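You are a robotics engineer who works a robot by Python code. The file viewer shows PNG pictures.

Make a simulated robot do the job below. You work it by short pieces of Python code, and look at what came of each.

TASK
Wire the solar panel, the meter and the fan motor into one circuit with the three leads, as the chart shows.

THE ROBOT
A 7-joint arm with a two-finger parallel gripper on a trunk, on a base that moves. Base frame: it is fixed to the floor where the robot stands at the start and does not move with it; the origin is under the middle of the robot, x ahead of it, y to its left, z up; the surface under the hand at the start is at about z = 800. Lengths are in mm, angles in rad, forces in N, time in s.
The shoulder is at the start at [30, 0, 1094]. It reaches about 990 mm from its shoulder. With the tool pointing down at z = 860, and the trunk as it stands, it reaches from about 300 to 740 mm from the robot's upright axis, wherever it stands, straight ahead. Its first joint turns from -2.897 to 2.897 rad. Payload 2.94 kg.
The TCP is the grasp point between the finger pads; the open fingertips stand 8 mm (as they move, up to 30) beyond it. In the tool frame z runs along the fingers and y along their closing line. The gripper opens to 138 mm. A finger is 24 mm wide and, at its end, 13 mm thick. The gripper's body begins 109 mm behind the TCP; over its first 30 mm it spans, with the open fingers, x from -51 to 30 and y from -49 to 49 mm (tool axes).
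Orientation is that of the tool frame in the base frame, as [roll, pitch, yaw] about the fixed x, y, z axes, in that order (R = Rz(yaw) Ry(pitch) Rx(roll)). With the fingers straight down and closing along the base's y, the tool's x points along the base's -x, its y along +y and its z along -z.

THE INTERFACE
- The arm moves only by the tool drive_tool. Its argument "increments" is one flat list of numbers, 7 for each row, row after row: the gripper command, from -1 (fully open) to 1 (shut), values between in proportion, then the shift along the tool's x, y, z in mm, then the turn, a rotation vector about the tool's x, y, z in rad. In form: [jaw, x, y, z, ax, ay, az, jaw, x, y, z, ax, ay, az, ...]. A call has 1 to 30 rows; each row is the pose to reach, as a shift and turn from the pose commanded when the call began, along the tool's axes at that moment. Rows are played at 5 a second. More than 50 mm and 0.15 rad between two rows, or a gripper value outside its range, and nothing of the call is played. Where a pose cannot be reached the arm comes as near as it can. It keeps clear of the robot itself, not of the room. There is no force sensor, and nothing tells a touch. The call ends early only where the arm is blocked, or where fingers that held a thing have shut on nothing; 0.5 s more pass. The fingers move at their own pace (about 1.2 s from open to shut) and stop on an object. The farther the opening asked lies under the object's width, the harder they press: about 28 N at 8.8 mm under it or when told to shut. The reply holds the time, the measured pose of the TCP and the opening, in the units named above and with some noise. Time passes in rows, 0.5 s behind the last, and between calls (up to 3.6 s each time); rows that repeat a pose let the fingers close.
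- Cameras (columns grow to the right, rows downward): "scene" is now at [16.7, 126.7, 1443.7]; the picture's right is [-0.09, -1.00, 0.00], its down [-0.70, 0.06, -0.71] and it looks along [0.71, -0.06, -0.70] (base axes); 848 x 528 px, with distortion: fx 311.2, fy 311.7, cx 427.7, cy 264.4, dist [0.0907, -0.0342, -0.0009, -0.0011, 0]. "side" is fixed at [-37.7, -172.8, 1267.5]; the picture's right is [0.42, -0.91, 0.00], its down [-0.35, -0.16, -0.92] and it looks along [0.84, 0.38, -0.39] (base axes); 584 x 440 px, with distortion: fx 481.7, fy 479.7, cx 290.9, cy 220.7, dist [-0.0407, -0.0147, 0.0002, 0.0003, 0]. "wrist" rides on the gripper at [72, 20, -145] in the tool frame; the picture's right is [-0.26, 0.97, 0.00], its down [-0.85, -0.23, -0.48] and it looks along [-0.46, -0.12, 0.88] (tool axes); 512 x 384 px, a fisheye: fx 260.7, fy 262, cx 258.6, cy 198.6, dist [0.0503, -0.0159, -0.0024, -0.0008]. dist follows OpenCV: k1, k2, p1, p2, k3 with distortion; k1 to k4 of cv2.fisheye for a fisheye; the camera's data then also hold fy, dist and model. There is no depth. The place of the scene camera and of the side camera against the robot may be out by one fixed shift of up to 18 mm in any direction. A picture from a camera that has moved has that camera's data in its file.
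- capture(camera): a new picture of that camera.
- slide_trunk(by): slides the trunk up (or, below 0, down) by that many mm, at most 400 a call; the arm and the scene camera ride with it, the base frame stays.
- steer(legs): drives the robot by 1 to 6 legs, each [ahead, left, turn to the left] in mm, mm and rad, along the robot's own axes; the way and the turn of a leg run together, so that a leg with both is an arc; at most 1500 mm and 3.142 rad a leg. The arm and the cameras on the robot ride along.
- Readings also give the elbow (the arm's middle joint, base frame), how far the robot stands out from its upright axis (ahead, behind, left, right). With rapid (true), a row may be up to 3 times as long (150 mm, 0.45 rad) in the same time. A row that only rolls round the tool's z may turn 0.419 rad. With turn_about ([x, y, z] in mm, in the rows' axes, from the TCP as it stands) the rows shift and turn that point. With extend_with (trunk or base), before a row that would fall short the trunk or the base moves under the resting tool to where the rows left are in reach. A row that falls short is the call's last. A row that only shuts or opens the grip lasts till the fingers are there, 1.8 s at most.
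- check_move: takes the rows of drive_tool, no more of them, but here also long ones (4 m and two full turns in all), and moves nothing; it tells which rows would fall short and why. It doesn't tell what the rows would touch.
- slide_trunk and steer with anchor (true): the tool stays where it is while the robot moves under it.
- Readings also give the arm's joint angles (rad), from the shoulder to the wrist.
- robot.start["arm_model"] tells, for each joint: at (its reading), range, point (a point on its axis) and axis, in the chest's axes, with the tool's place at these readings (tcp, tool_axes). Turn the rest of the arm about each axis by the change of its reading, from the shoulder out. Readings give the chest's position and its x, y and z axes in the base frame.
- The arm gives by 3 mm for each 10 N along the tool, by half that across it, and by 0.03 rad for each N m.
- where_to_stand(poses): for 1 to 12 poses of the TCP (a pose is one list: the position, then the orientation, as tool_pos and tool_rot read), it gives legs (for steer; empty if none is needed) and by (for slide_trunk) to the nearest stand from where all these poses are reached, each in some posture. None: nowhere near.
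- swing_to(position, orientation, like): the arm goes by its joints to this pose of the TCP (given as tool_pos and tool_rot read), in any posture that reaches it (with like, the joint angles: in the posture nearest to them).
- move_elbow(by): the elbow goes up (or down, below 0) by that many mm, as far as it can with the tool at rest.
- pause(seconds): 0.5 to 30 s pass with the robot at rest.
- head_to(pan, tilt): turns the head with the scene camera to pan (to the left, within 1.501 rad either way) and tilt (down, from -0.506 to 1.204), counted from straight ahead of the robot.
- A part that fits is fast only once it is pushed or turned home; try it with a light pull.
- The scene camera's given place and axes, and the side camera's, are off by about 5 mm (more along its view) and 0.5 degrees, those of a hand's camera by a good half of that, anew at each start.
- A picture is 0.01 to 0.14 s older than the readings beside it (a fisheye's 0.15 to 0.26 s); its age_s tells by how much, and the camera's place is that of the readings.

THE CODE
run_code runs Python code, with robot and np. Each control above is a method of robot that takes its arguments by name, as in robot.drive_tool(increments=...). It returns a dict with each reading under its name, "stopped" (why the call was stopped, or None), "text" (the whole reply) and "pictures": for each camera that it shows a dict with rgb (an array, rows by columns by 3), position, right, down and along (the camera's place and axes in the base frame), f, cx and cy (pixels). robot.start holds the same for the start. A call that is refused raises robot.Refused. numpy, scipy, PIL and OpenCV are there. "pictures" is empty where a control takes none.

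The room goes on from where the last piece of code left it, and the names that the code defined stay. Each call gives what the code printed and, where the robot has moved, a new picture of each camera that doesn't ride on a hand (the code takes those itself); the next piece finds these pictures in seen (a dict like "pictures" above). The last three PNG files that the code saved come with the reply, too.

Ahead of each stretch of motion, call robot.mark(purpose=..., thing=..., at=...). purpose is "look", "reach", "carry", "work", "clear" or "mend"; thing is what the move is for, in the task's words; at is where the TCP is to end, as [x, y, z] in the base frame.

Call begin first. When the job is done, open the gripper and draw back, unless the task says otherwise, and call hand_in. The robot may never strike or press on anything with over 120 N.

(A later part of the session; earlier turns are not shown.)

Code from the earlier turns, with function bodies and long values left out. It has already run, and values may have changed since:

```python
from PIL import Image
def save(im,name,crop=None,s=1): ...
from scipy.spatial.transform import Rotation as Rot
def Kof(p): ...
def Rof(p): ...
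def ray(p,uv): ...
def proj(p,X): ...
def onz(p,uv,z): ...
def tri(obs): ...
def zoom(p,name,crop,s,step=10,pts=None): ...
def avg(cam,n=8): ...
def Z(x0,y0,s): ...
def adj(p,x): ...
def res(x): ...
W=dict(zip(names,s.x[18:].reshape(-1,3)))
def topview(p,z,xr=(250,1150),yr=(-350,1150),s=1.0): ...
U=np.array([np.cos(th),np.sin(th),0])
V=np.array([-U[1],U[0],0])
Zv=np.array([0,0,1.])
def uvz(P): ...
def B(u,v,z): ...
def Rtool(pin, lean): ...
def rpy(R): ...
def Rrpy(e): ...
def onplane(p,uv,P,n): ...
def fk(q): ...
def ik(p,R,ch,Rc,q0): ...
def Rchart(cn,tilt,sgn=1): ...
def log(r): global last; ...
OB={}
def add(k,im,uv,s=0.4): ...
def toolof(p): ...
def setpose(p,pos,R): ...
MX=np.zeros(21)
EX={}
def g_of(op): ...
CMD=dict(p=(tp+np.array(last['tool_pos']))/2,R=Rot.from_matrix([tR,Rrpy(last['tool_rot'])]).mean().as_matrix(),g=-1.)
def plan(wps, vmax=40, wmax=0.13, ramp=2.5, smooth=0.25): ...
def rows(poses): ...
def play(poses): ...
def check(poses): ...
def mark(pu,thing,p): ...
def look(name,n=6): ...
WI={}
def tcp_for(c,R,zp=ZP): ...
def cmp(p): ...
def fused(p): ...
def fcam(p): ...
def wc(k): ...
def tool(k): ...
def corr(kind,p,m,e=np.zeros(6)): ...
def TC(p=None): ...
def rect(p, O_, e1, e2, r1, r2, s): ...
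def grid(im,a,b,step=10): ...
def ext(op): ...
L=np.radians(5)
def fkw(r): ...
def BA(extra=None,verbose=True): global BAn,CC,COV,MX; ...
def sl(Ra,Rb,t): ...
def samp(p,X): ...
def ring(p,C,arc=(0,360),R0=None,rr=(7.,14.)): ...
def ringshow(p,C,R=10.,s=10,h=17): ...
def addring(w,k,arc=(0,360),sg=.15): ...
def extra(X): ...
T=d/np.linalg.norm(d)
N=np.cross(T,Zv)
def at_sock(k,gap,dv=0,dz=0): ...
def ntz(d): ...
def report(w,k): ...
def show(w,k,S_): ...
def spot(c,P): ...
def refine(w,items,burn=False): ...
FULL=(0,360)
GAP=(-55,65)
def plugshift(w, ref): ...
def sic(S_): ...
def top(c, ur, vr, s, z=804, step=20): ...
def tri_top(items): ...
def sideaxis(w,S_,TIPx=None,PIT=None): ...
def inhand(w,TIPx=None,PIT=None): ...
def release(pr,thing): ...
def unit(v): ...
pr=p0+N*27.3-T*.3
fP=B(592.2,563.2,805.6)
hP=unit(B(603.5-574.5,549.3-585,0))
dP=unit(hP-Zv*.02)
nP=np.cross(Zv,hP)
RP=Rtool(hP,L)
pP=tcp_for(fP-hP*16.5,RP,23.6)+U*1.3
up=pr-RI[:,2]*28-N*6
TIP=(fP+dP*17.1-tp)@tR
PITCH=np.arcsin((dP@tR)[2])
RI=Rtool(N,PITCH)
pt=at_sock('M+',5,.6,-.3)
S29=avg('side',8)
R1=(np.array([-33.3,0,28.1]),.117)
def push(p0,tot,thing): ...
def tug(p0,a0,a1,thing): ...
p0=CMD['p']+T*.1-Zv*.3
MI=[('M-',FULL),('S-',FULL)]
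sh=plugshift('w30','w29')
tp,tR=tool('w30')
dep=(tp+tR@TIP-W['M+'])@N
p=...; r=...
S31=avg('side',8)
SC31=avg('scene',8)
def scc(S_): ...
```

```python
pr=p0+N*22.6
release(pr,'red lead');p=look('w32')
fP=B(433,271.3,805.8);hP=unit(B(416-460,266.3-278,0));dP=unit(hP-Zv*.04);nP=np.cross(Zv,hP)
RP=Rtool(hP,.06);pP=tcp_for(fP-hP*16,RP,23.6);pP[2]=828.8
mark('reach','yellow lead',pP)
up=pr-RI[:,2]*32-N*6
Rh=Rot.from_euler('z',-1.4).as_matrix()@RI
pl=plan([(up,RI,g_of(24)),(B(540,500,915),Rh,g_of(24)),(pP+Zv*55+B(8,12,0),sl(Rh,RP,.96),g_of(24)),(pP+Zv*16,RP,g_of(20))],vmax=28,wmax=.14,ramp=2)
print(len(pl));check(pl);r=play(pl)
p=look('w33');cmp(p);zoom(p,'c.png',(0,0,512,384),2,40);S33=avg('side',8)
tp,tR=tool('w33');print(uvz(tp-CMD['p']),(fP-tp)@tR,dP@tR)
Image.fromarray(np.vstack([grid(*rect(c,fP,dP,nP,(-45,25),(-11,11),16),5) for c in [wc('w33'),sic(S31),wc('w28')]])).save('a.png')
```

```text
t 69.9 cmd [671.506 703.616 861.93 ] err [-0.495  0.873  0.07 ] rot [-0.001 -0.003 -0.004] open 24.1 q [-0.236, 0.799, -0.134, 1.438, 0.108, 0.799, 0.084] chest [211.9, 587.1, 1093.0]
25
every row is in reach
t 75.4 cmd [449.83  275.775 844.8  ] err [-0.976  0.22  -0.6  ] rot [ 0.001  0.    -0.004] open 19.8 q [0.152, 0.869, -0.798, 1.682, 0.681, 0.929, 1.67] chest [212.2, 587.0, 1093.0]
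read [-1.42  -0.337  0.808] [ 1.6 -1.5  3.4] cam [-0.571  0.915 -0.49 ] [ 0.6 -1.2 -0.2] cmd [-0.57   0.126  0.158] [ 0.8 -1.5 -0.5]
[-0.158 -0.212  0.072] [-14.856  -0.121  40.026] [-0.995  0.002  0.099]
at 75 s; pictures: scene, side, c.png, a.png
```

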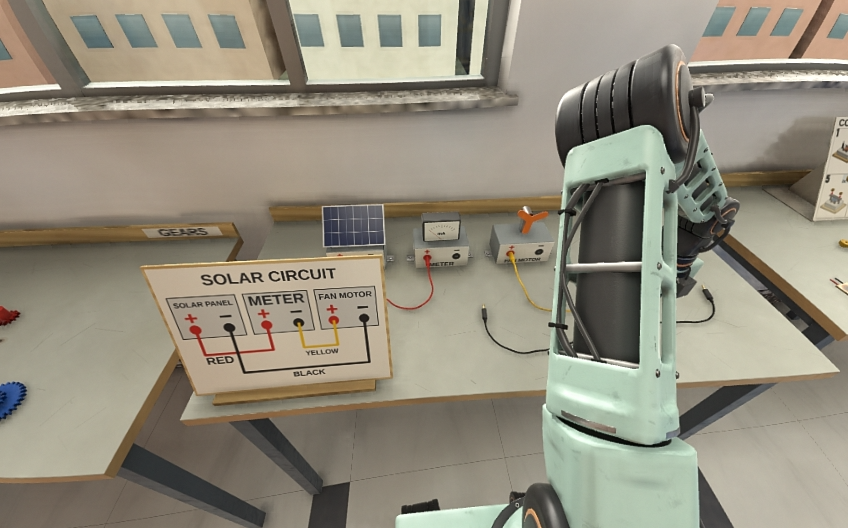

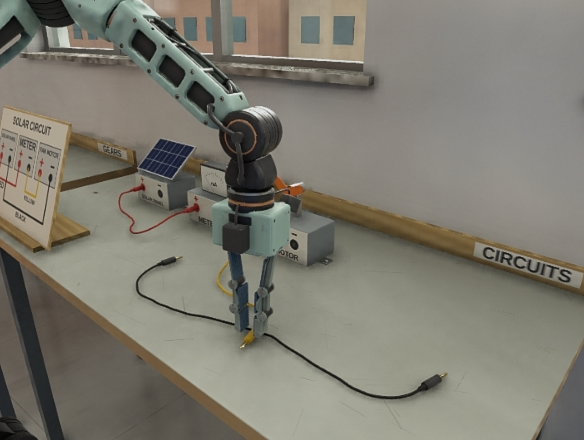

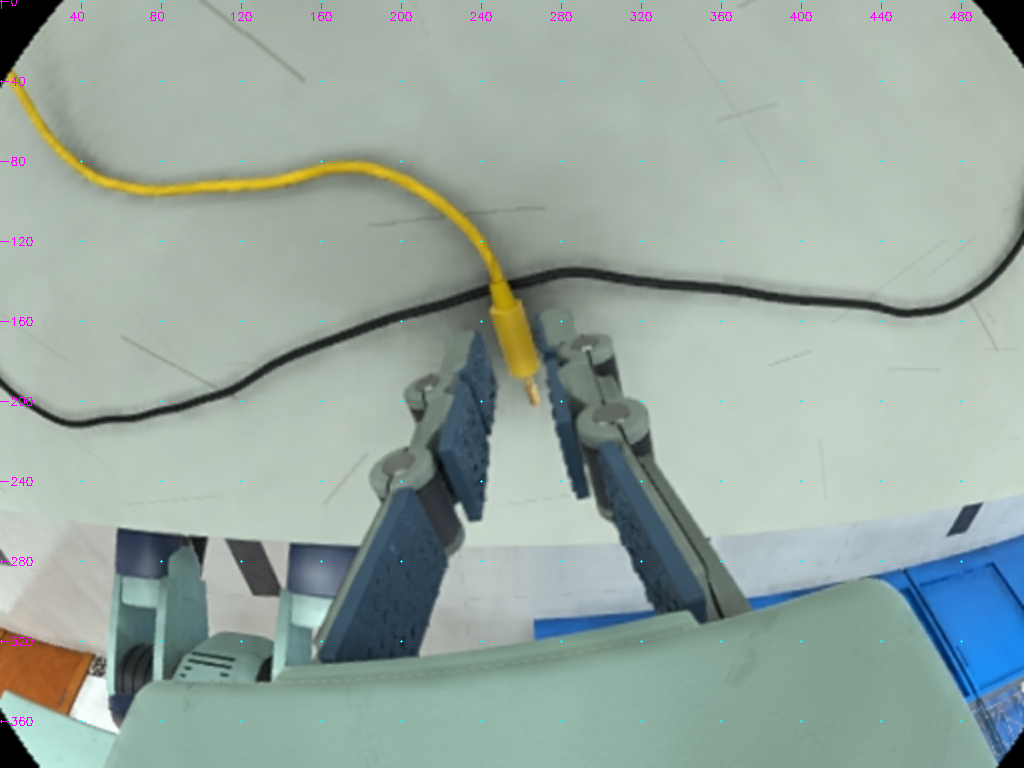

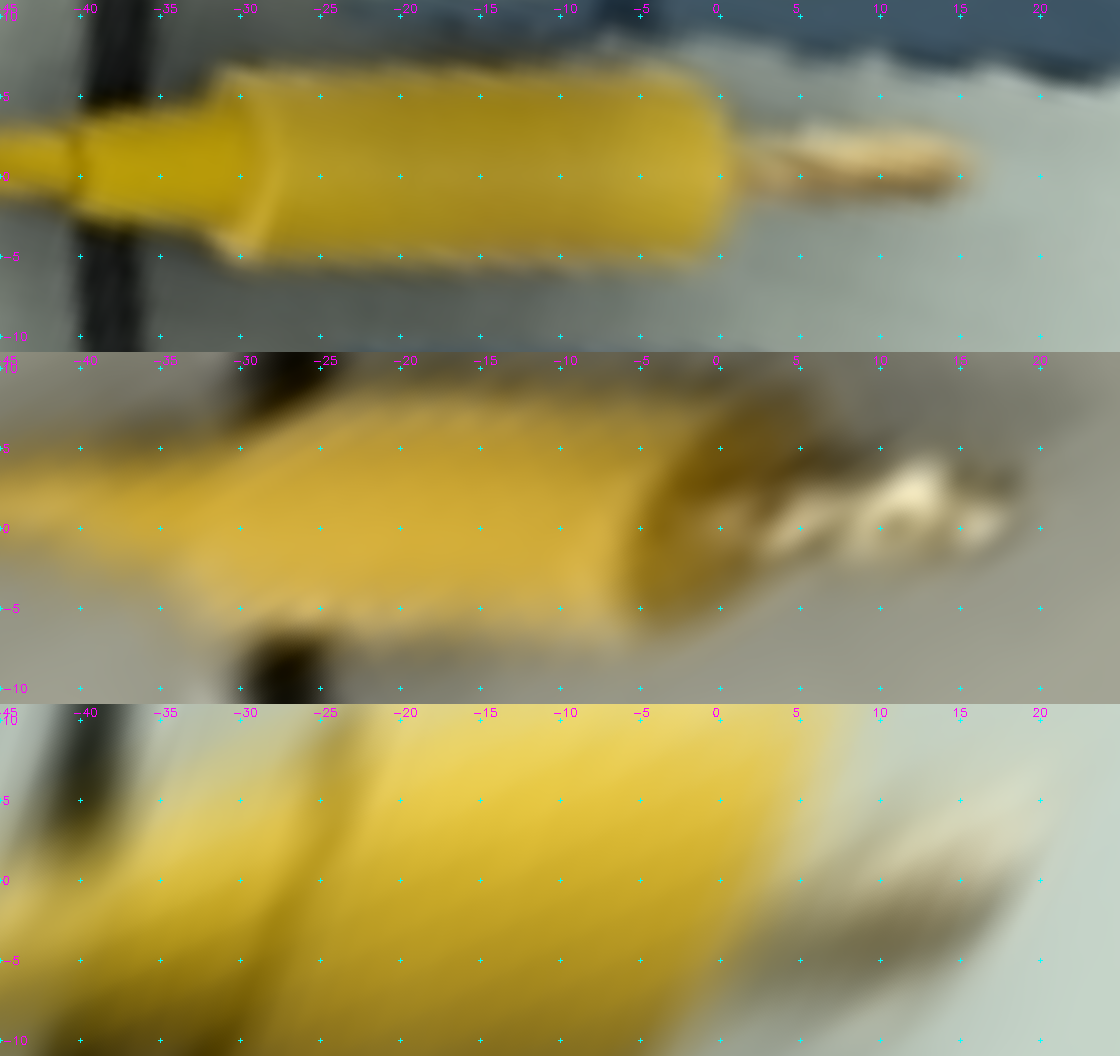

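```python
fP=fP-hP*1.7+nP*.7;fP[2]=805.5
pP=pP-hP*2.3+nP*.6;pP[2]=828.6
mark('reach','yellow lead',pP)
r=play([(pP+Zv*12,RP,g_of(20)),(pP+Zv*6,RP,g_of(20)),(pP+Zv*2,RP,g_of(16)),(pP+Zv*.6,RP,g_of(16)),(pP,RP,1.)])
p=look('w34');cmp(p);S34=avg('side',8)
tp,tR=tool('w34');TIP=(fP+dP*17.1-tp)@tR;PITCH=np.arcsin((dP@tR)[2]);print(uvz(tp),TIP,PITCH);TIP[1]=0
Image.fromarray(np.vstack([inhand('w12',*R1),inhand('w34')]+[grid(*rect(sic(c),fP+dP*17.1,dP,nP,(-75,20),(-11,11),12),5) for c in [S31,S34]])).save('a.png')
```

```text
t 76.8 cmd [452.207 275.787 828.6  ] err [-1.068 -0.479 -0.1  ] rot [0.001 0.002 0.001] open 11.7 q [0.162, 0.897, -0.778, 1.681, 0.698, 0.904, 1.663] chest [212.1, 587.0, 1092.9]
read [-0.28   1.484 -0.105] [ 1.3 -0.7 -0.2] cam [-0.526  1.833 -0.592] [-0.3 -0.2 -1.5] cmd [ 0.868  1.297 -0.276] [-0.2  1.3  0.9]
[450.867 275.54  828.69 ] [-32.199   0.226  25.918] 0.10198499146690472
at 77 s; pictures: scene, side, a.png
```

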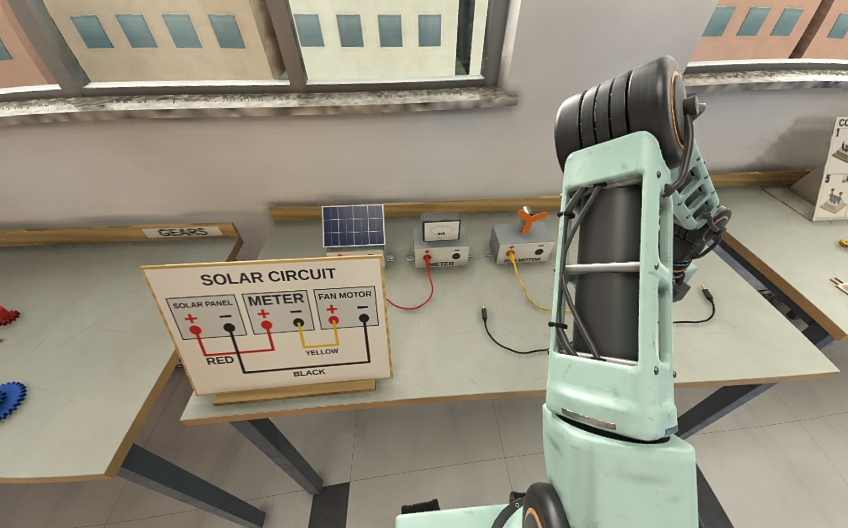

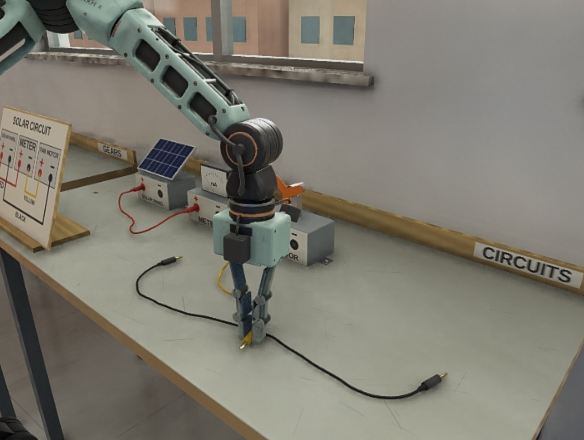

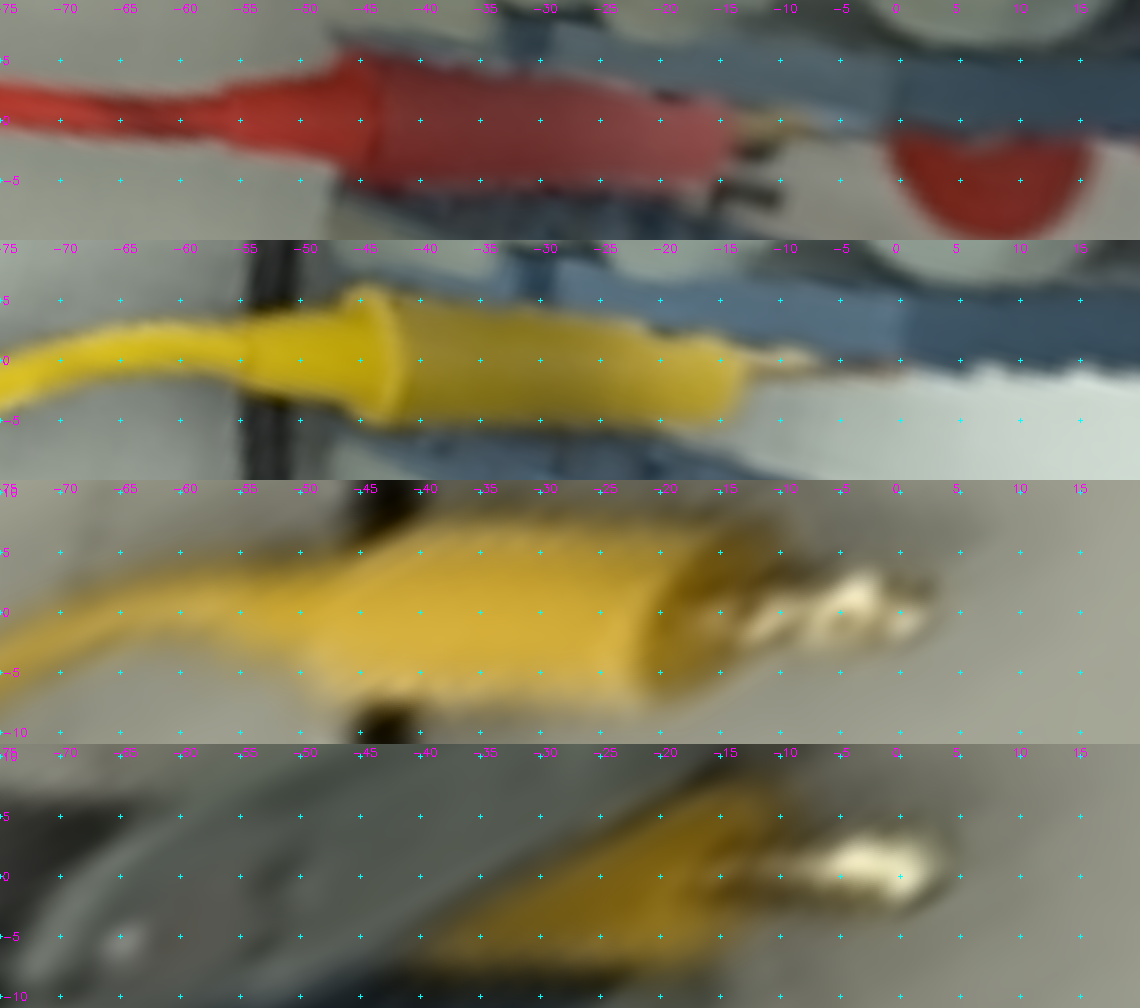

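```python
TIP=np.array([-33.2,0,26.3]);RI=Rtool(N,PITCH);pt=at_sock('M-',5,.6,-.2)
Rh=Rot.from_euler('z',-1.15).as_matrix()@RI
mark('carry','yellow lead',pt)
pl=plan([(pP+Zv*32+U*6,sl(RP,Rh,.08),1.),(B(560,315,905),Rh,1.),(B(618,450,920),sl(Rh,RI,.7),1.),(pt-N*16+Zv*16-T*22,RI,1.),(pt-N*9,RI,1.),(pt,RI,1.)],vmax=30,wmax=.145,ramp=2.5)
print(len(pl));check(pl)
pl=pl if len(pl)<=30 else pl
if len(pl)>30: play(pl[:len(pl)-4]);r=play(pl[len(pl)-4:])
else: r=play(pl)
p=look('w35');S35=avg('side',8);cmp(p)
refine('w35',[('S-',FULL),('F-',FULL),('M-',GAP)]);report('w35','M-');show('w35','M-',S35);print(plugshift('w35','w34'))
Image.fromarray(np.vstack([inhand('w12',*R1),inhand('w34'),inhand('w35'),sideaxis('w35',S35)])).save('a.png')
```

```text
27
every row is in reach
t 82.7 cmd [648.394 623.797 861.345] err [-1.199 -0.117  0.355] rot [-0.003  0.002 -0.   ] open 11.7 q [-0.096, 0.738, -0.129, 1.562, 0.122, 0.749, -0.072] chest [212.1, 586.9, 1093.4]
read [ 0.197  1.328 -1.301] [ 0.2 -0.  -2. ] cam [ 0.115 -1.262 -0.064] [-1.8 -1.9 -1. ] cmd [-0.959  1.462 -0.829] [-2.4 -2.  -2. ]
  S- [ 0.    -3.28   1.627] 10.63 0.19
  F- [-0.     2.385  0.813] 10.75 0.06
  M- [ 0.    -0.25   1.269] 10.5 0.05
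  e [-1.507  0.384  0.649] [-0.699  0.255  0.723] [ 0.5 -0.5 -0.7  0.2  0.3 -0.3]
w35 tip-socket [-7.53  -0.792 -0.24 ] cmd [-5.   0.6 -0.2] fk [-5.921 -0.993 -1.188] rot [-3.286  1.586 -1.608]
[0.291 1.44 ]
at 83 s; pictures: scene, side, b.png, c.png, a.png
```

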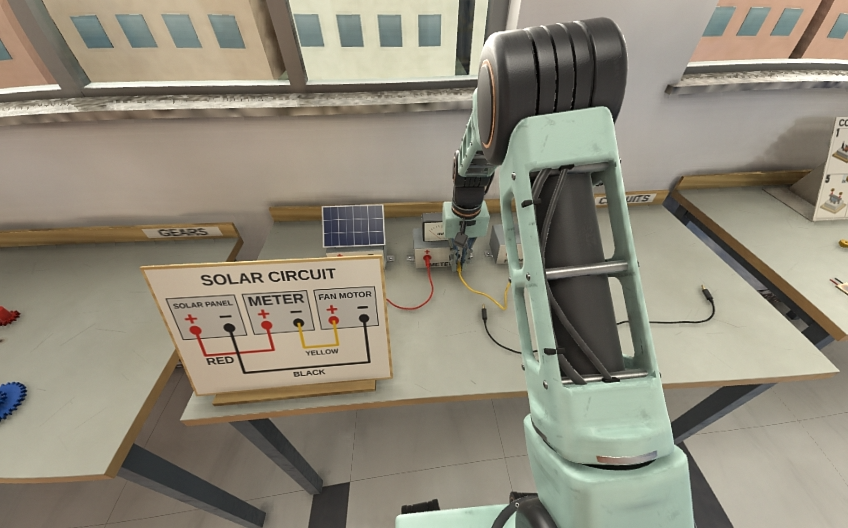

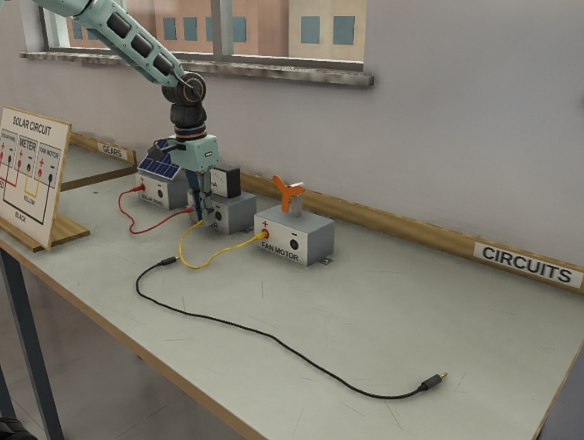

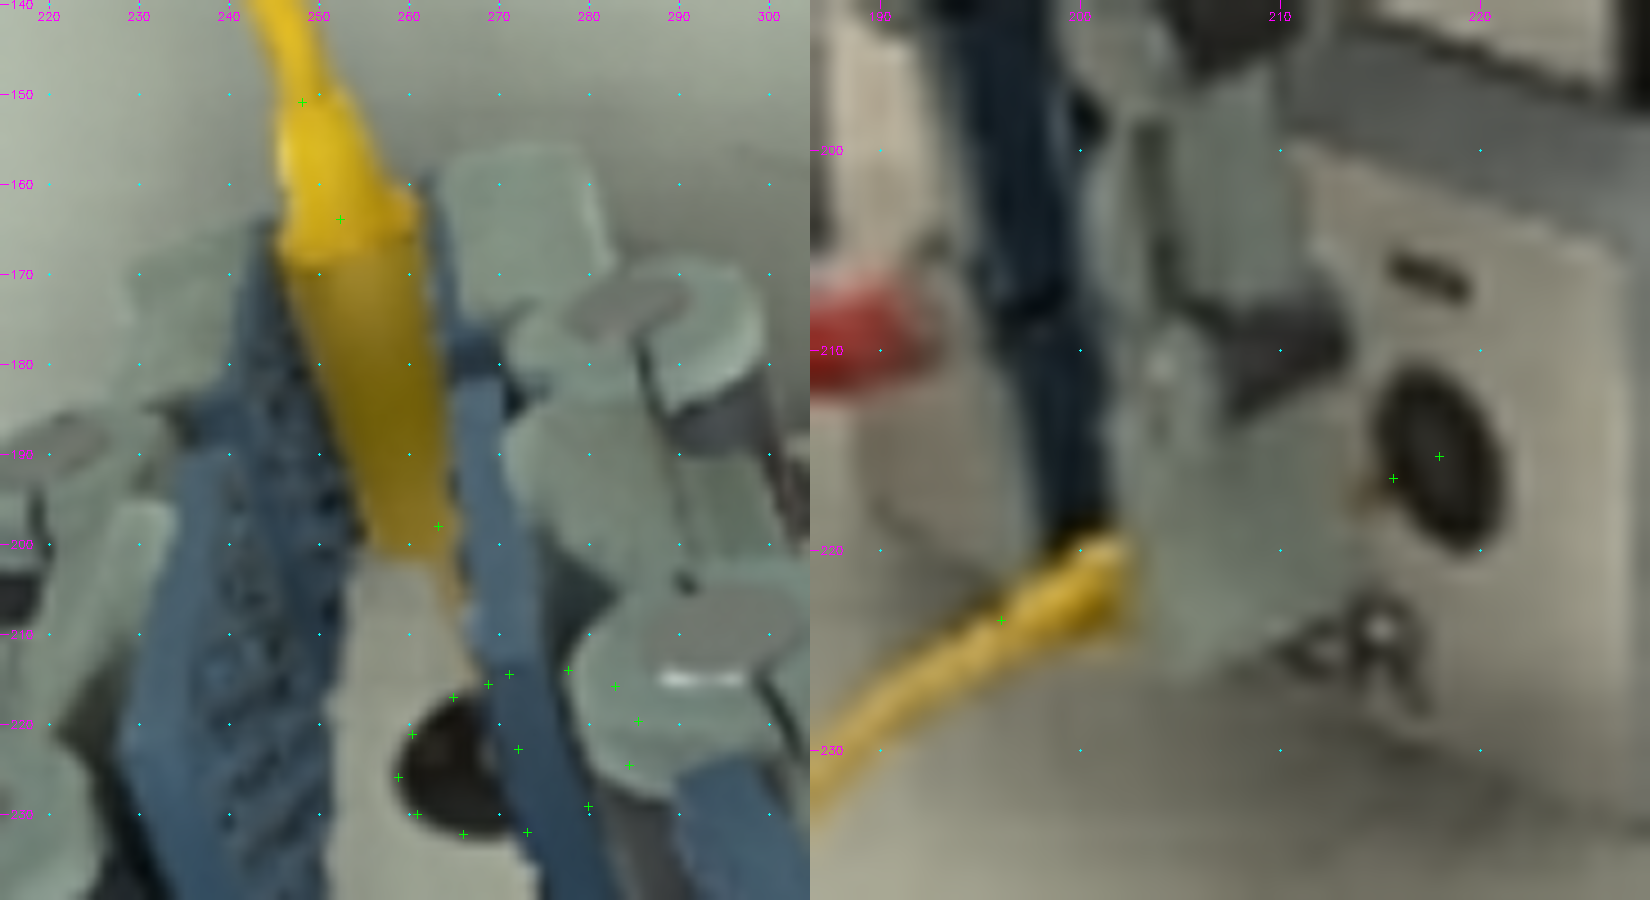

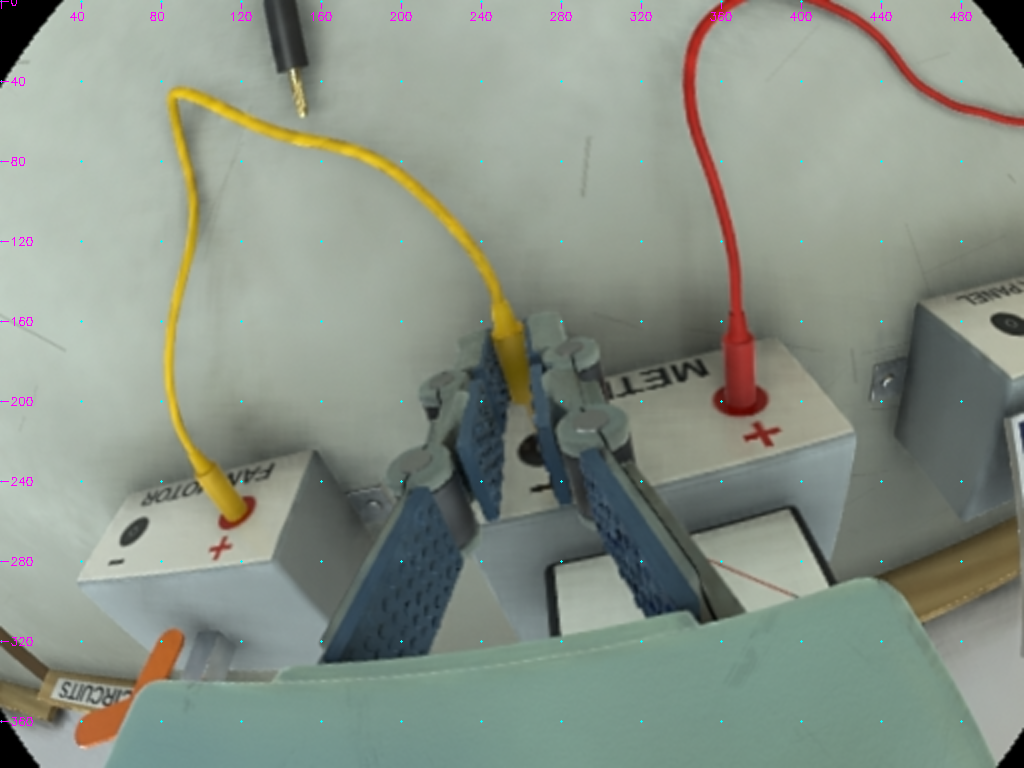

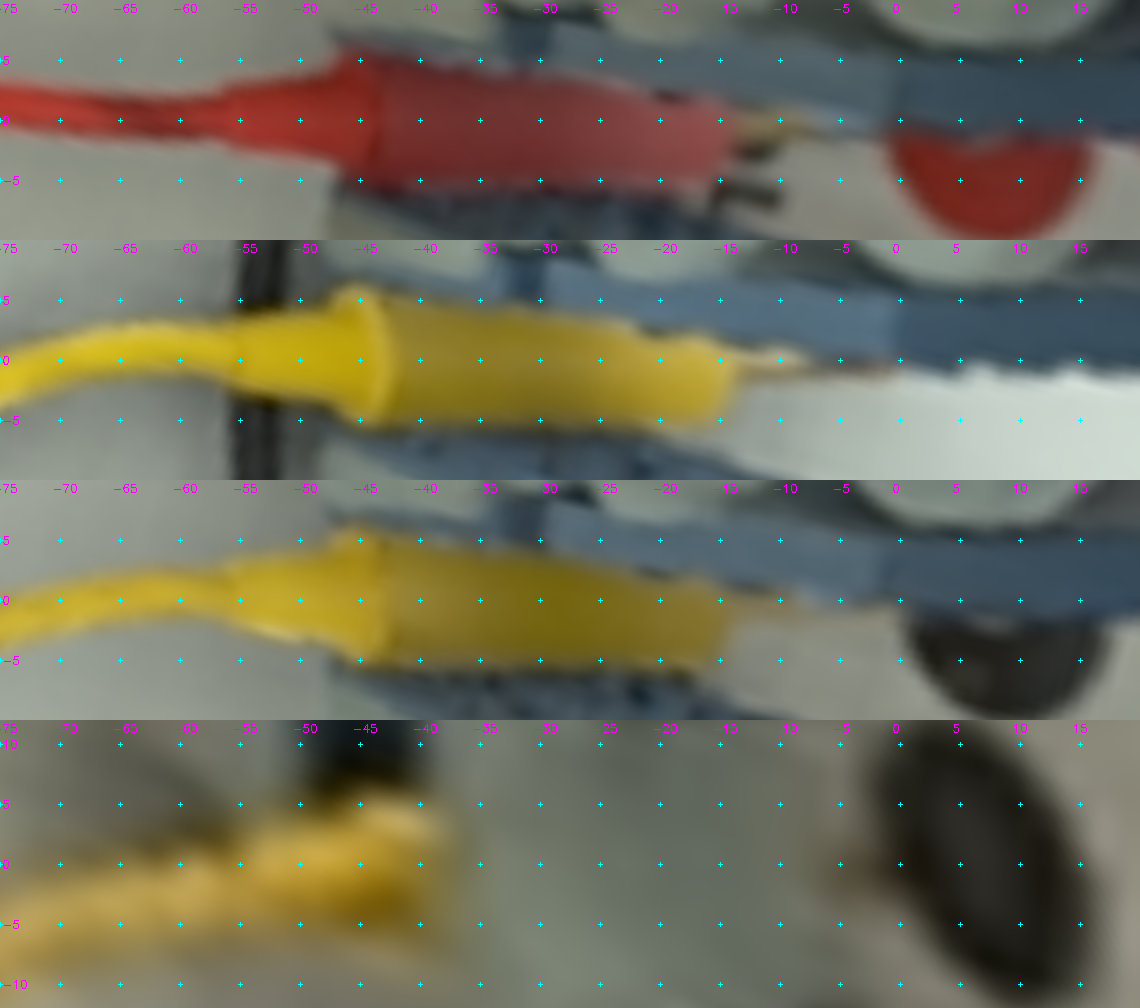

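```python
def depth(w,k): tp,tR=tool(w);return (tp+tR@TIP-W[k])@N
p0=CMD['p']+T*.55+Zv*.8
mark('work','yellow lead',p0+N*32)
r=play([(p0+N*a,RI,1.) for a in (2,5,8,11,14)])
MI=[('F-',FULL),('M-',GAP)]
p=look('w36');refine('w36',MI);report('w36','M-');sh=plugshift('w36','w35');print(sh)
if depth('w36','M-')>2.8 and abs(sh[1])<1:
    r=play([(p0+N*a,RI,1.) for a in (17,21,25,28.5,31,32.3)])
    MI=[('F-',FULL)]
    p=look('w37');refine('w37',MI);report('w37','M-');sh=plugshift('w37','w35');print(sh);dep=depth('w37','M-')
    if dep>16.8 and abs(sh[1])<1.5:
        r=tug(p0,32.3,7.5+dep-3,'yellow lead');p=look('w38');refine('w38',MI);report('w38','M-');print(plugshift('w38','w35'))
Image.fromarray(np.vstack([inhand('w16',*R1)]+[inhand(k) for k in ['w36','w37','w38'] if k in WI])).save('a.png')
S38=avg('side',8);SC38=avg('scene',8)
Image.fromarray(np.hstack([top(c,(470,580),(530,620),6.5,805.7,10) for c in (wc('w28'),wc('w35'),sic(S38))])).save('b.png')
Image.fromarray(top(sic(S38),(320,720),(-20,980),1.6,803,50)).save('c.png')
```

```text
t 83.9 cmd [662.399 624.185 862.145] err [-2.684 -1.642  1.155] rot [-0.002  0.006 -0.005] open 11.7 q [-0.098, 0.768, -0.131, 1.499, 0.12, 0.785, -0.063] chest [211.9, 586.9, 1093.4]
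  F- [0.    3.512 2.394] 10.75 0.15
  M- [0.    0.313 2.174] 10.5 0.18
  e [-1.198 -0.099 -0.314] [-0.04   0.274 -1.154] [-0.5 -0.3  0.1 -0.6]
w36 tip-socket [ 5.323 -0.385  0.096] cmd [9.   1.15 0.6 ] fk [6.914 0.396 0.219] rot [-4.266  5.3   -5.571]
[ 0.141 -0.289]
t 85.3 cmd [680.698 623.973 862.145] err [-9.463 -0.569  0.555] rot [-0.001  0.02  -0.002] open 11.7 q [-0.091, 0.812, -0.129, 1.417, 0.12, 0.84, -0.061] chest [209.8, 587.5, 1093.9]
  F- [-0.     1.562  0.361] 10.87 0.17
  e [-0.326 -0.307  0.27 ] [-0.443  0.156 -0.544] [-0.4  0. ]
w37 tip-socket [17.292 -0.379  0.298] cmd [27.3   1.15  0.6 ] fk [17.62   0.167 -0.107] rot [-2.896 19.864 -4.228]
[ 0.031 -0.298]
t 86.1 cmd [670.191 624.095 862.145] err [ 0.536 -0.735  0.055] rot [-0.001  0.001 -0.004] open 11.7 q [-0.093, 0.791, -0.127, 1.454, 0.122, 0.803, -0.065] chest [212.0, 585.3, 1094.0]
  F- [0.    3.028 1.6  ] 10.71 0.12
  e [-0.749 -0.339  0.039] [-0.076  0.142 -1.205] [-0.5 -0.3]
w38 tip-socket [17.113 -0.547  0.731] cmd [16.792  1.15   0.6  ] fk [18.149  0.17   0.81 ] rot [-1.413  1.358 -3.422]
[-0.051 -0.304]
at 86 s; pictures: scene, side, a.png, b.png, c.png
```

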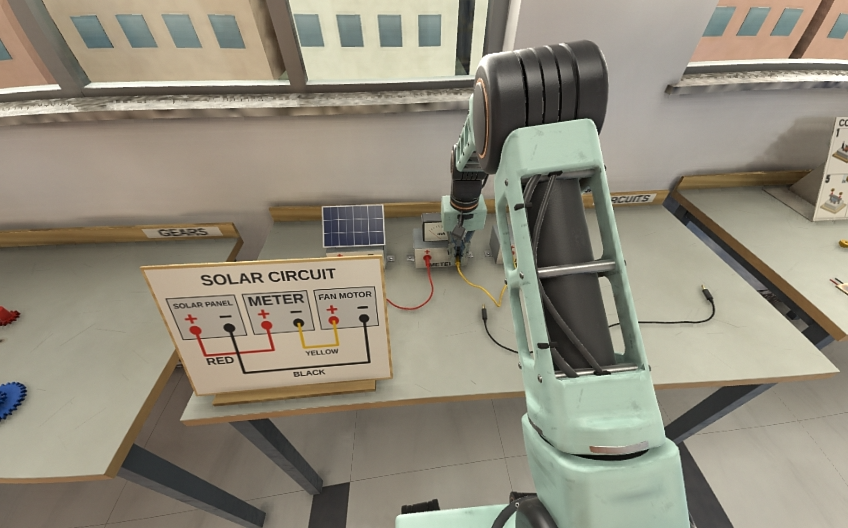

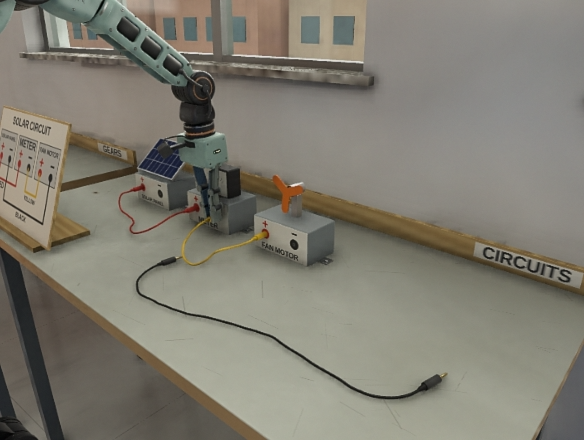

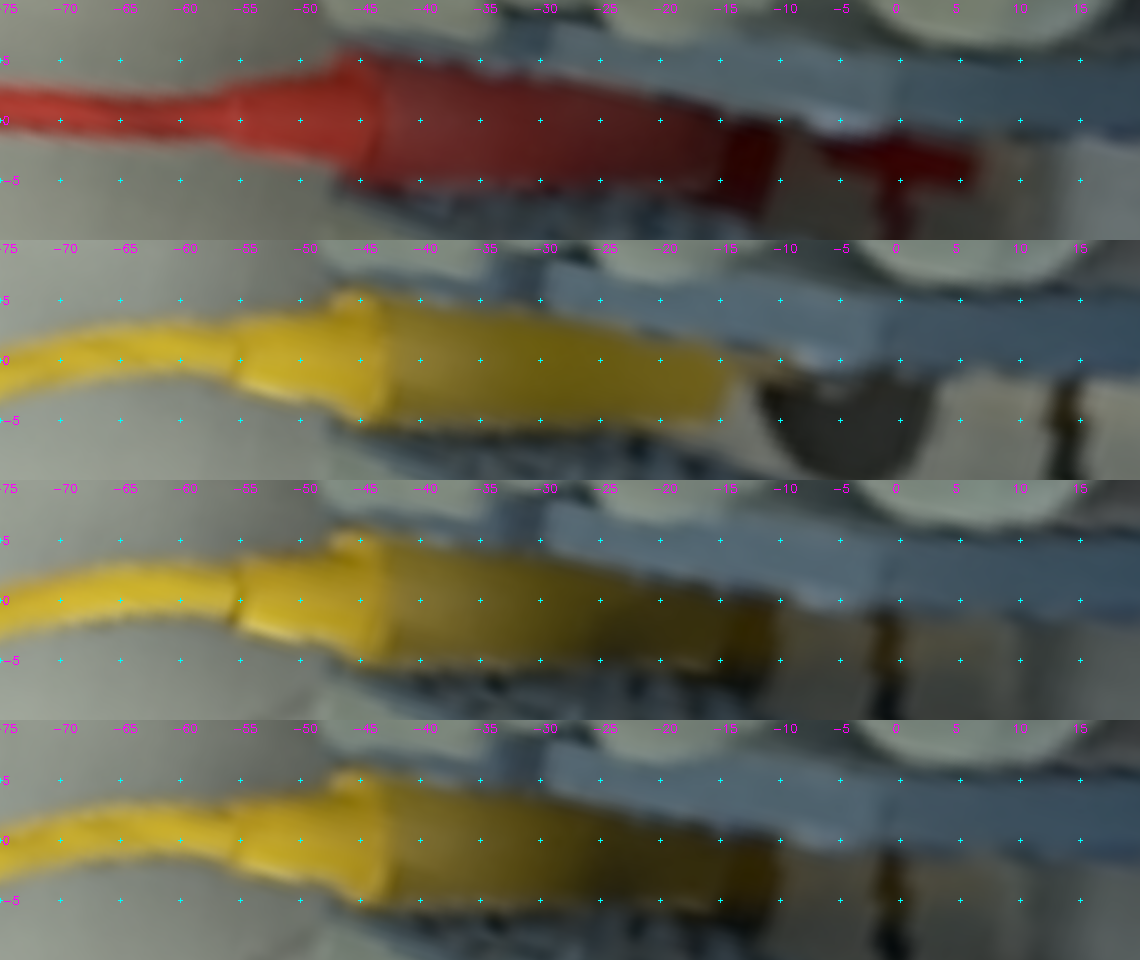

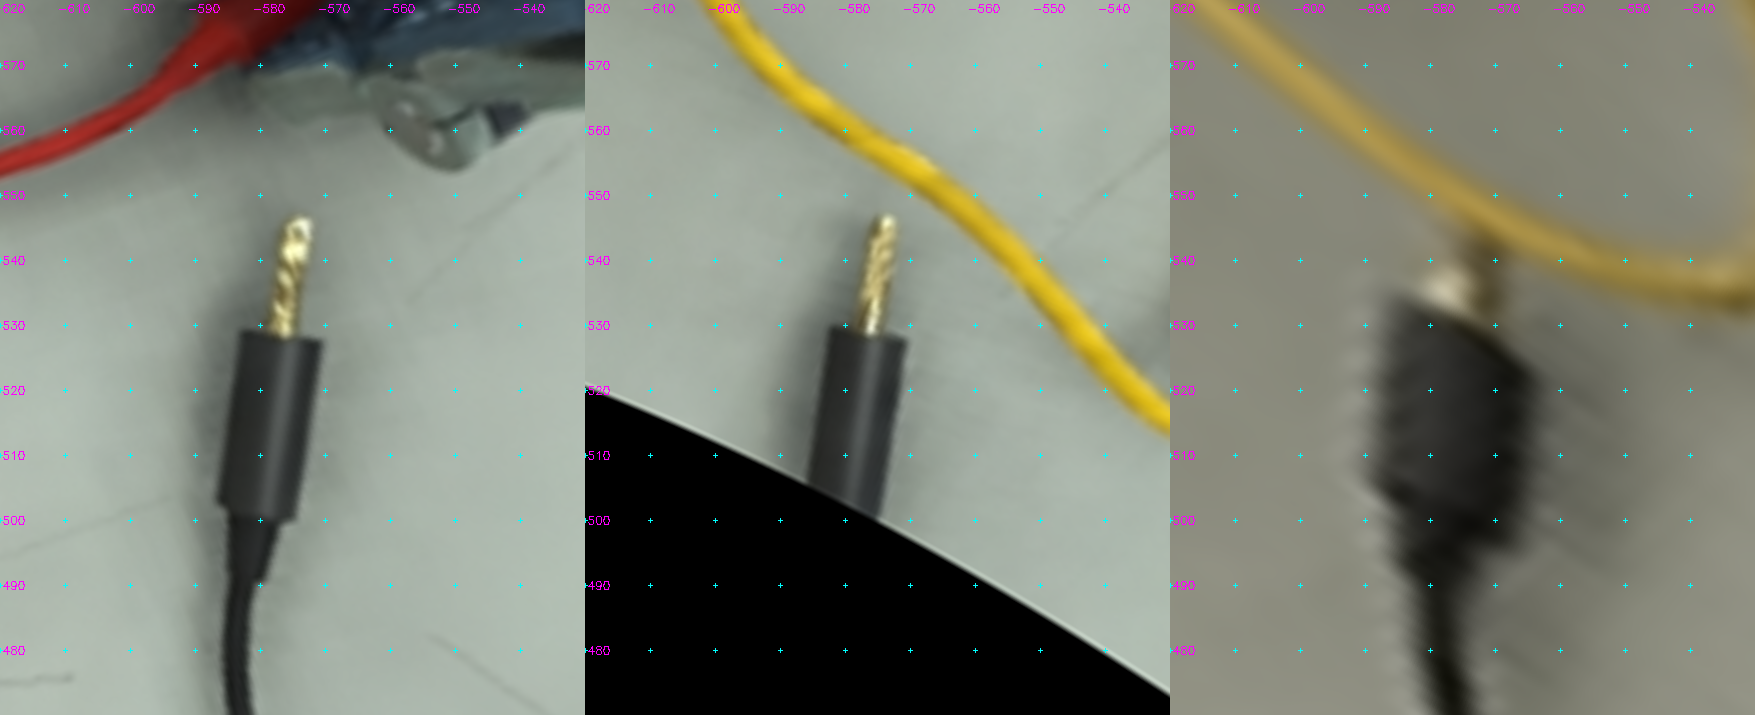

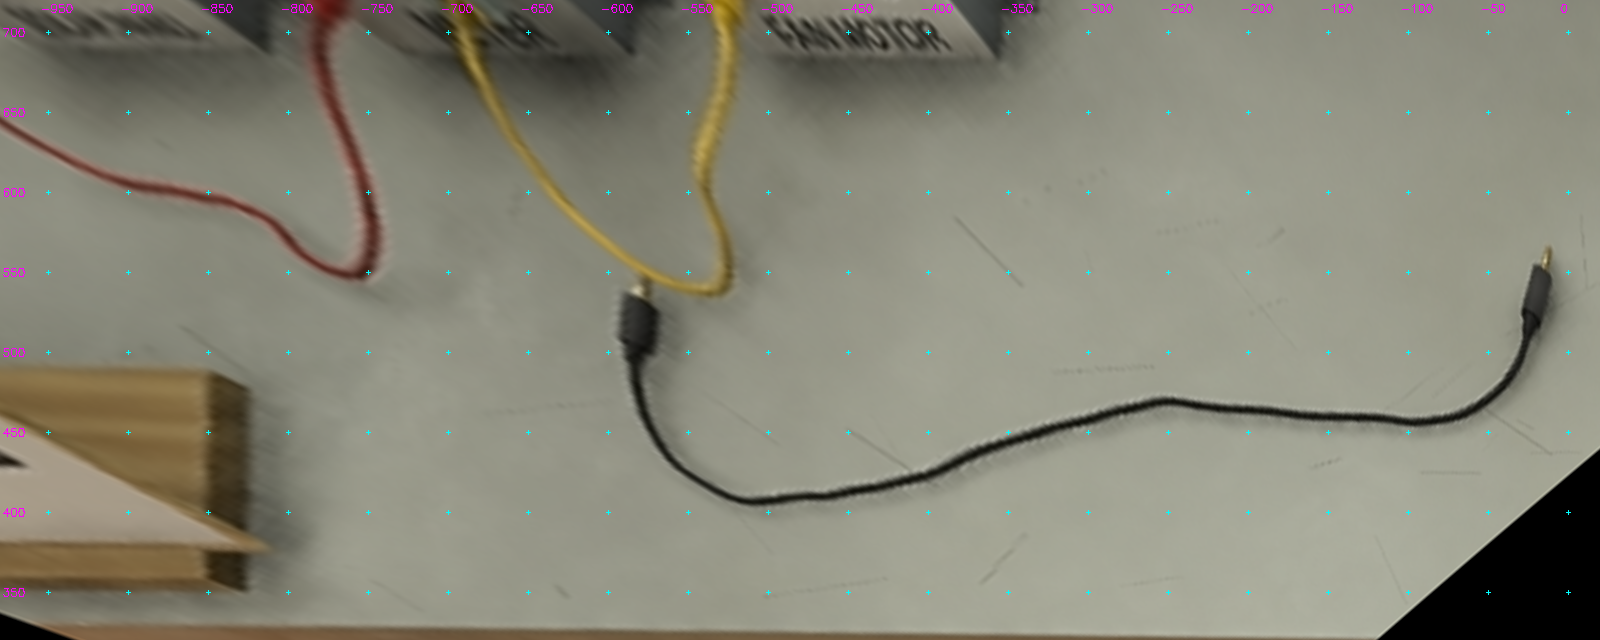

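```python
pr=p0+N*23.8-T*.3-Zv*.3
release(pr,'yellow lead');p=look('w39')
fP=B(528.8,577,805.6);hP=unit(B(546.8-501,574.2-580.8,0));dP=unit(hP-Zv*.02);nP=np.cross(Zv,hP)
RP=Rtool(hP,L);pP=tcp_for(fP-hP*16.5,RP,23.6)+U*.5+V*.7;pP[2]=828.7
mark('reach','black lead',pP)
up=pr-RI[:,2]*30-N*6
pl=plan([(up,RI,g_of(24)),(pP+Zv*48+(up-pP)*[.15,.15,0],sl(RI,RP,.9),g_of(24)),(pP+Zv*14,RP,g_of(20)),(pP+Zv*1.3,RP,g_of(20))],vmax=18,ramp=2)
check(pl);r=play(pl)
p=look('w40');cmp(p);zoom(p,'c.png',(0,0,512,384),2,40)
refine('w40',[('S-',FULL),('F-',FULL)])
tp,tR=tool('w40');print(uvz(tp),(fP-tp)@tR,dP@tR)
Image.fromarray(np.vstack([grid(*rect(c,fP,dP,nP,(-45,25),(-13,13),16),5) for c in [wc('w28'),wc('w40')]])).save('a.png')
```

```text
t 86.8 cmd [672.195 623.772 861.845] err [-0.52  -0.447  0.355] rot [-0.001  0.001 -0.004] open 23.4 q [-0.091, 0.794, -0.127, 1.45, 0.122, 0.803, -0.065] chest [211.6, 585.4, 1094.0]
every row is in reach
t 90.3 cmd [510.933 580.347 830.   ] err [-1.036  0.141  0.1  ] rot [ 0.004  0.001 -0.002] open 20.7 q [-0.028, 0.541, -0.138, 2.073, 0.161, 0.45, -0.086] chest [211.6, 585.4, 1094.0]
read [1.453 1.258 0.322] [-0.   0.6 -3.1] cam [ 1.239 -0.075  0.324] [-0.   1.  -2.3] cmd [0.421 1.271 0.512] [ 3.3 -0.7 -5.6]
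  S- [ 0.     0.66  -1.057] 7.14 0.21
  F- [ 0.     0.798 -0.343] 11.01 1.91
  e [-0.086 -0.293  0.532] [ 0.615 -0.863 -1.024] [ 0.3  0.3 -0.3 -0. ]
[510.079 579.466 831.056] [-16.598   0.224  27.   ] [-0.994  0.006  0.107]
at 90 s; pictures: scene, side, c.png, a.png
```

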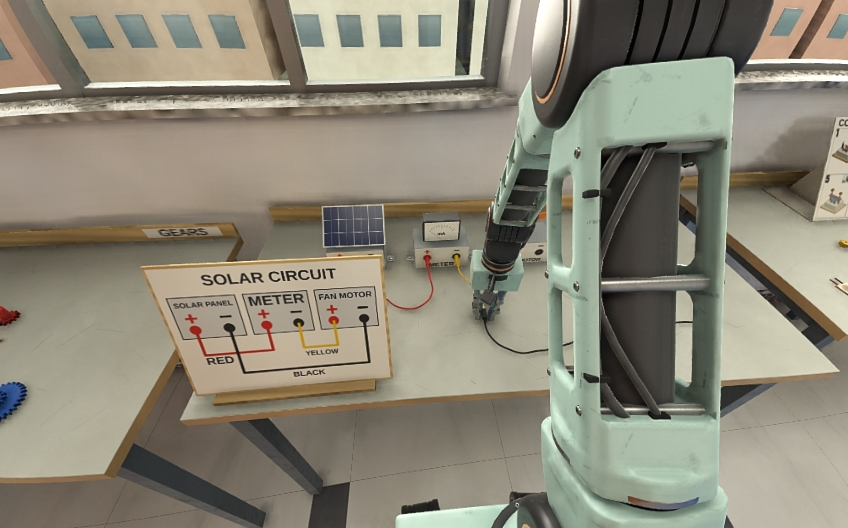

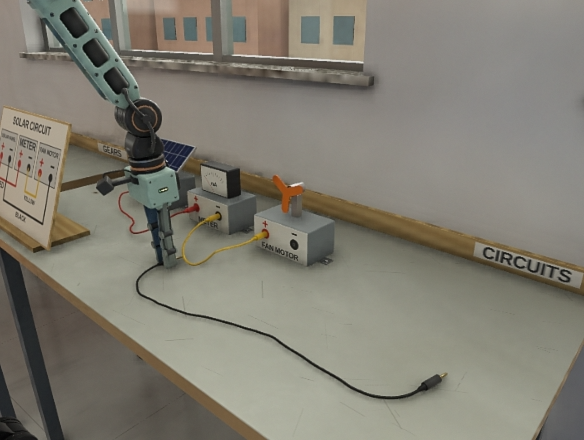

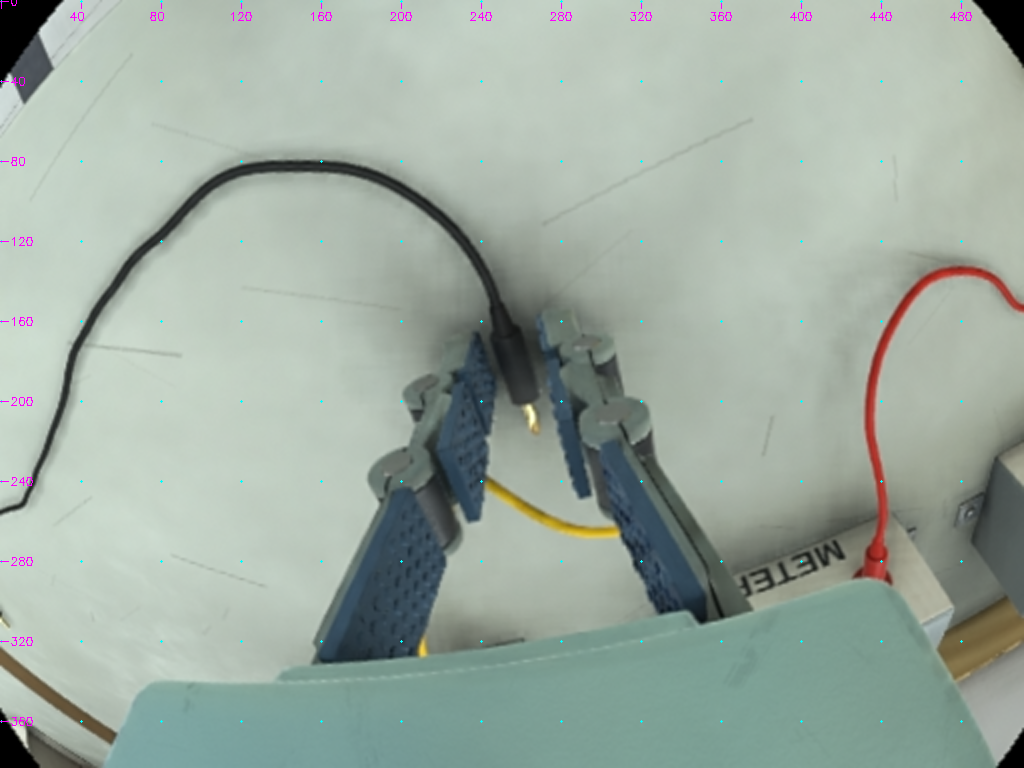

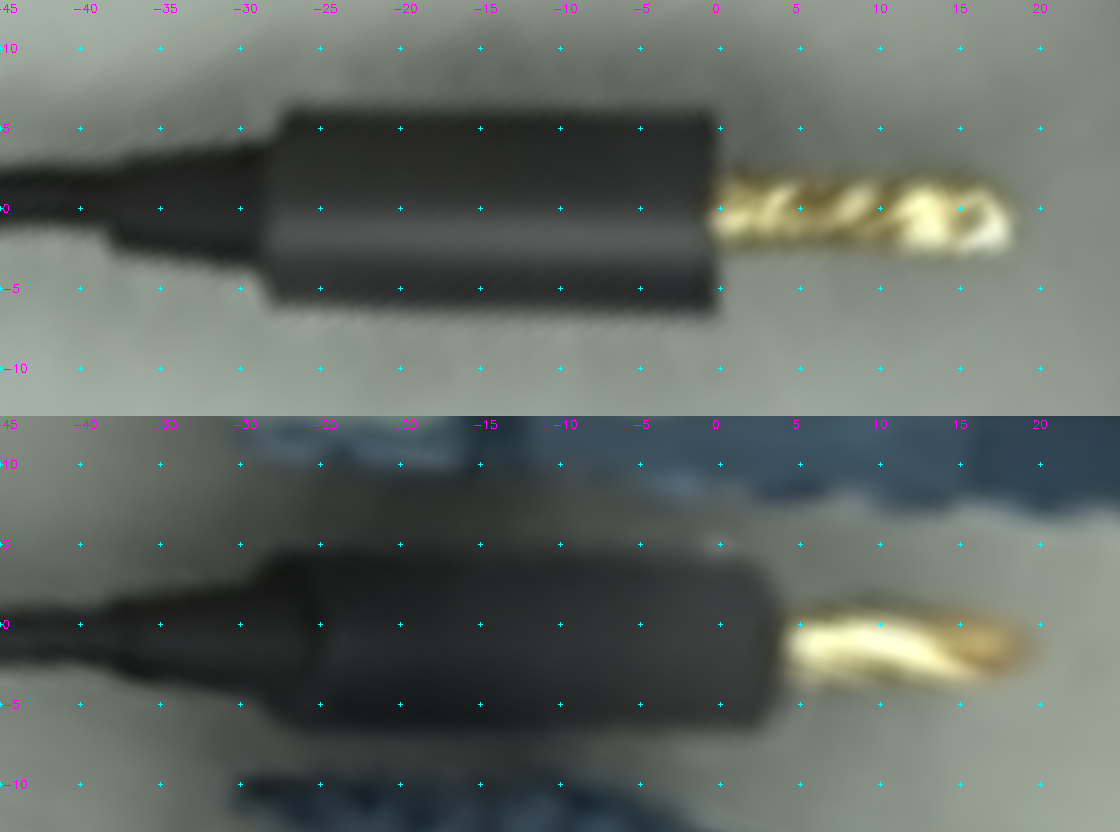

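```python
EX.pop('w40');[o.pop('w40',None) for o in OB.values()]
pP=pP-nP*.7+hP*.5
r=play([(pP+Zv*.3,RP,g_of(16)),(pP,RP,1.)])
p=look('w41')
tp,tR=tool('w41');TIP=(fP+dP*17.8-tp)@tR;PITCH=np.arcsin((dP@tR)[2]);print(uvz(tp),TIP,PITCH);TIP[1]=0
assert 11<r['opening']<12.6
RI=Rtool(N,PITCH);pt=at_sock('S-',4.5,.7,-.1)
mark('carry','black lead',pt)
pl=plan([(pP+Zv*40+V*6,sl(RP,RI,.1),1.),(B(595,700,935),sl(RP,RI,.7),1.),(pt-N*16+Zv*40-T*15,RI,1.),(pt-N*9,RI,1.),(pt,RI,1.)],vmax=28,ramp=2.5)
r=play(pl)
p=look('w42');S42=avg('side',8);cmp(p)
refine('w42',[('S-',GAP)],True);report('w42','S-');show('w42','S-',S42)
Image.fromarray(np.vstack([inhand('w12',*R1),inhand('w41'),inhand('w42'),sideaxis('w42',S42)])).save('a.png')
```

```text
t 91.1 cmd [511.328 579.583 828.7  ] err [-0.135  0.034  0.6  ] rot [ 0.004  0.001 -0.002] open 11.7 q [-0.026, 0.545, -0.136, 2.072, 0.161, 0.45, -0.087] chest [211.6, 585.4, 1094.1]
[510.283 579.575 828.955] [-34.369   0.156  26.694] 0.10414817753014435
t 95.0 cmd [650.367 853.808 861.751] err [-0.226  0.013 -0.151] rot [-0.003 -0.001  0.001] open 11.7 q [-0.469, 0.855, -0.11, 1.332, 0.052, 0.862, 0.377] chest [211.8, 585.4, 1094.0]
read [ 0.553  1.901 -0.55 ] [ 0.5  0.3 -2.6] cam [0.558 0.608 0.892] [ 1.3 -0.4 -1.8] cmd [ 0.312  1.891 -0.676] [-2.   1.1 -1.6]
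  S- [-0.    -0.732  0.257] 10.5 0.05
  e [-0.354  0.657  0.159] [0.44  0.052 0.817] [ 0.4 -0.   0.6 -0.7]
w42 tip-socket [-5.096 -0.233 -0.772] cmd [-4.5  0.7 -0.1] fk [-4.096 -1.302 -0.693] rot [-2.137 -0.756 -0.773]
at 95 s; pictures: scene, side, b.png, c.png, a.png
```

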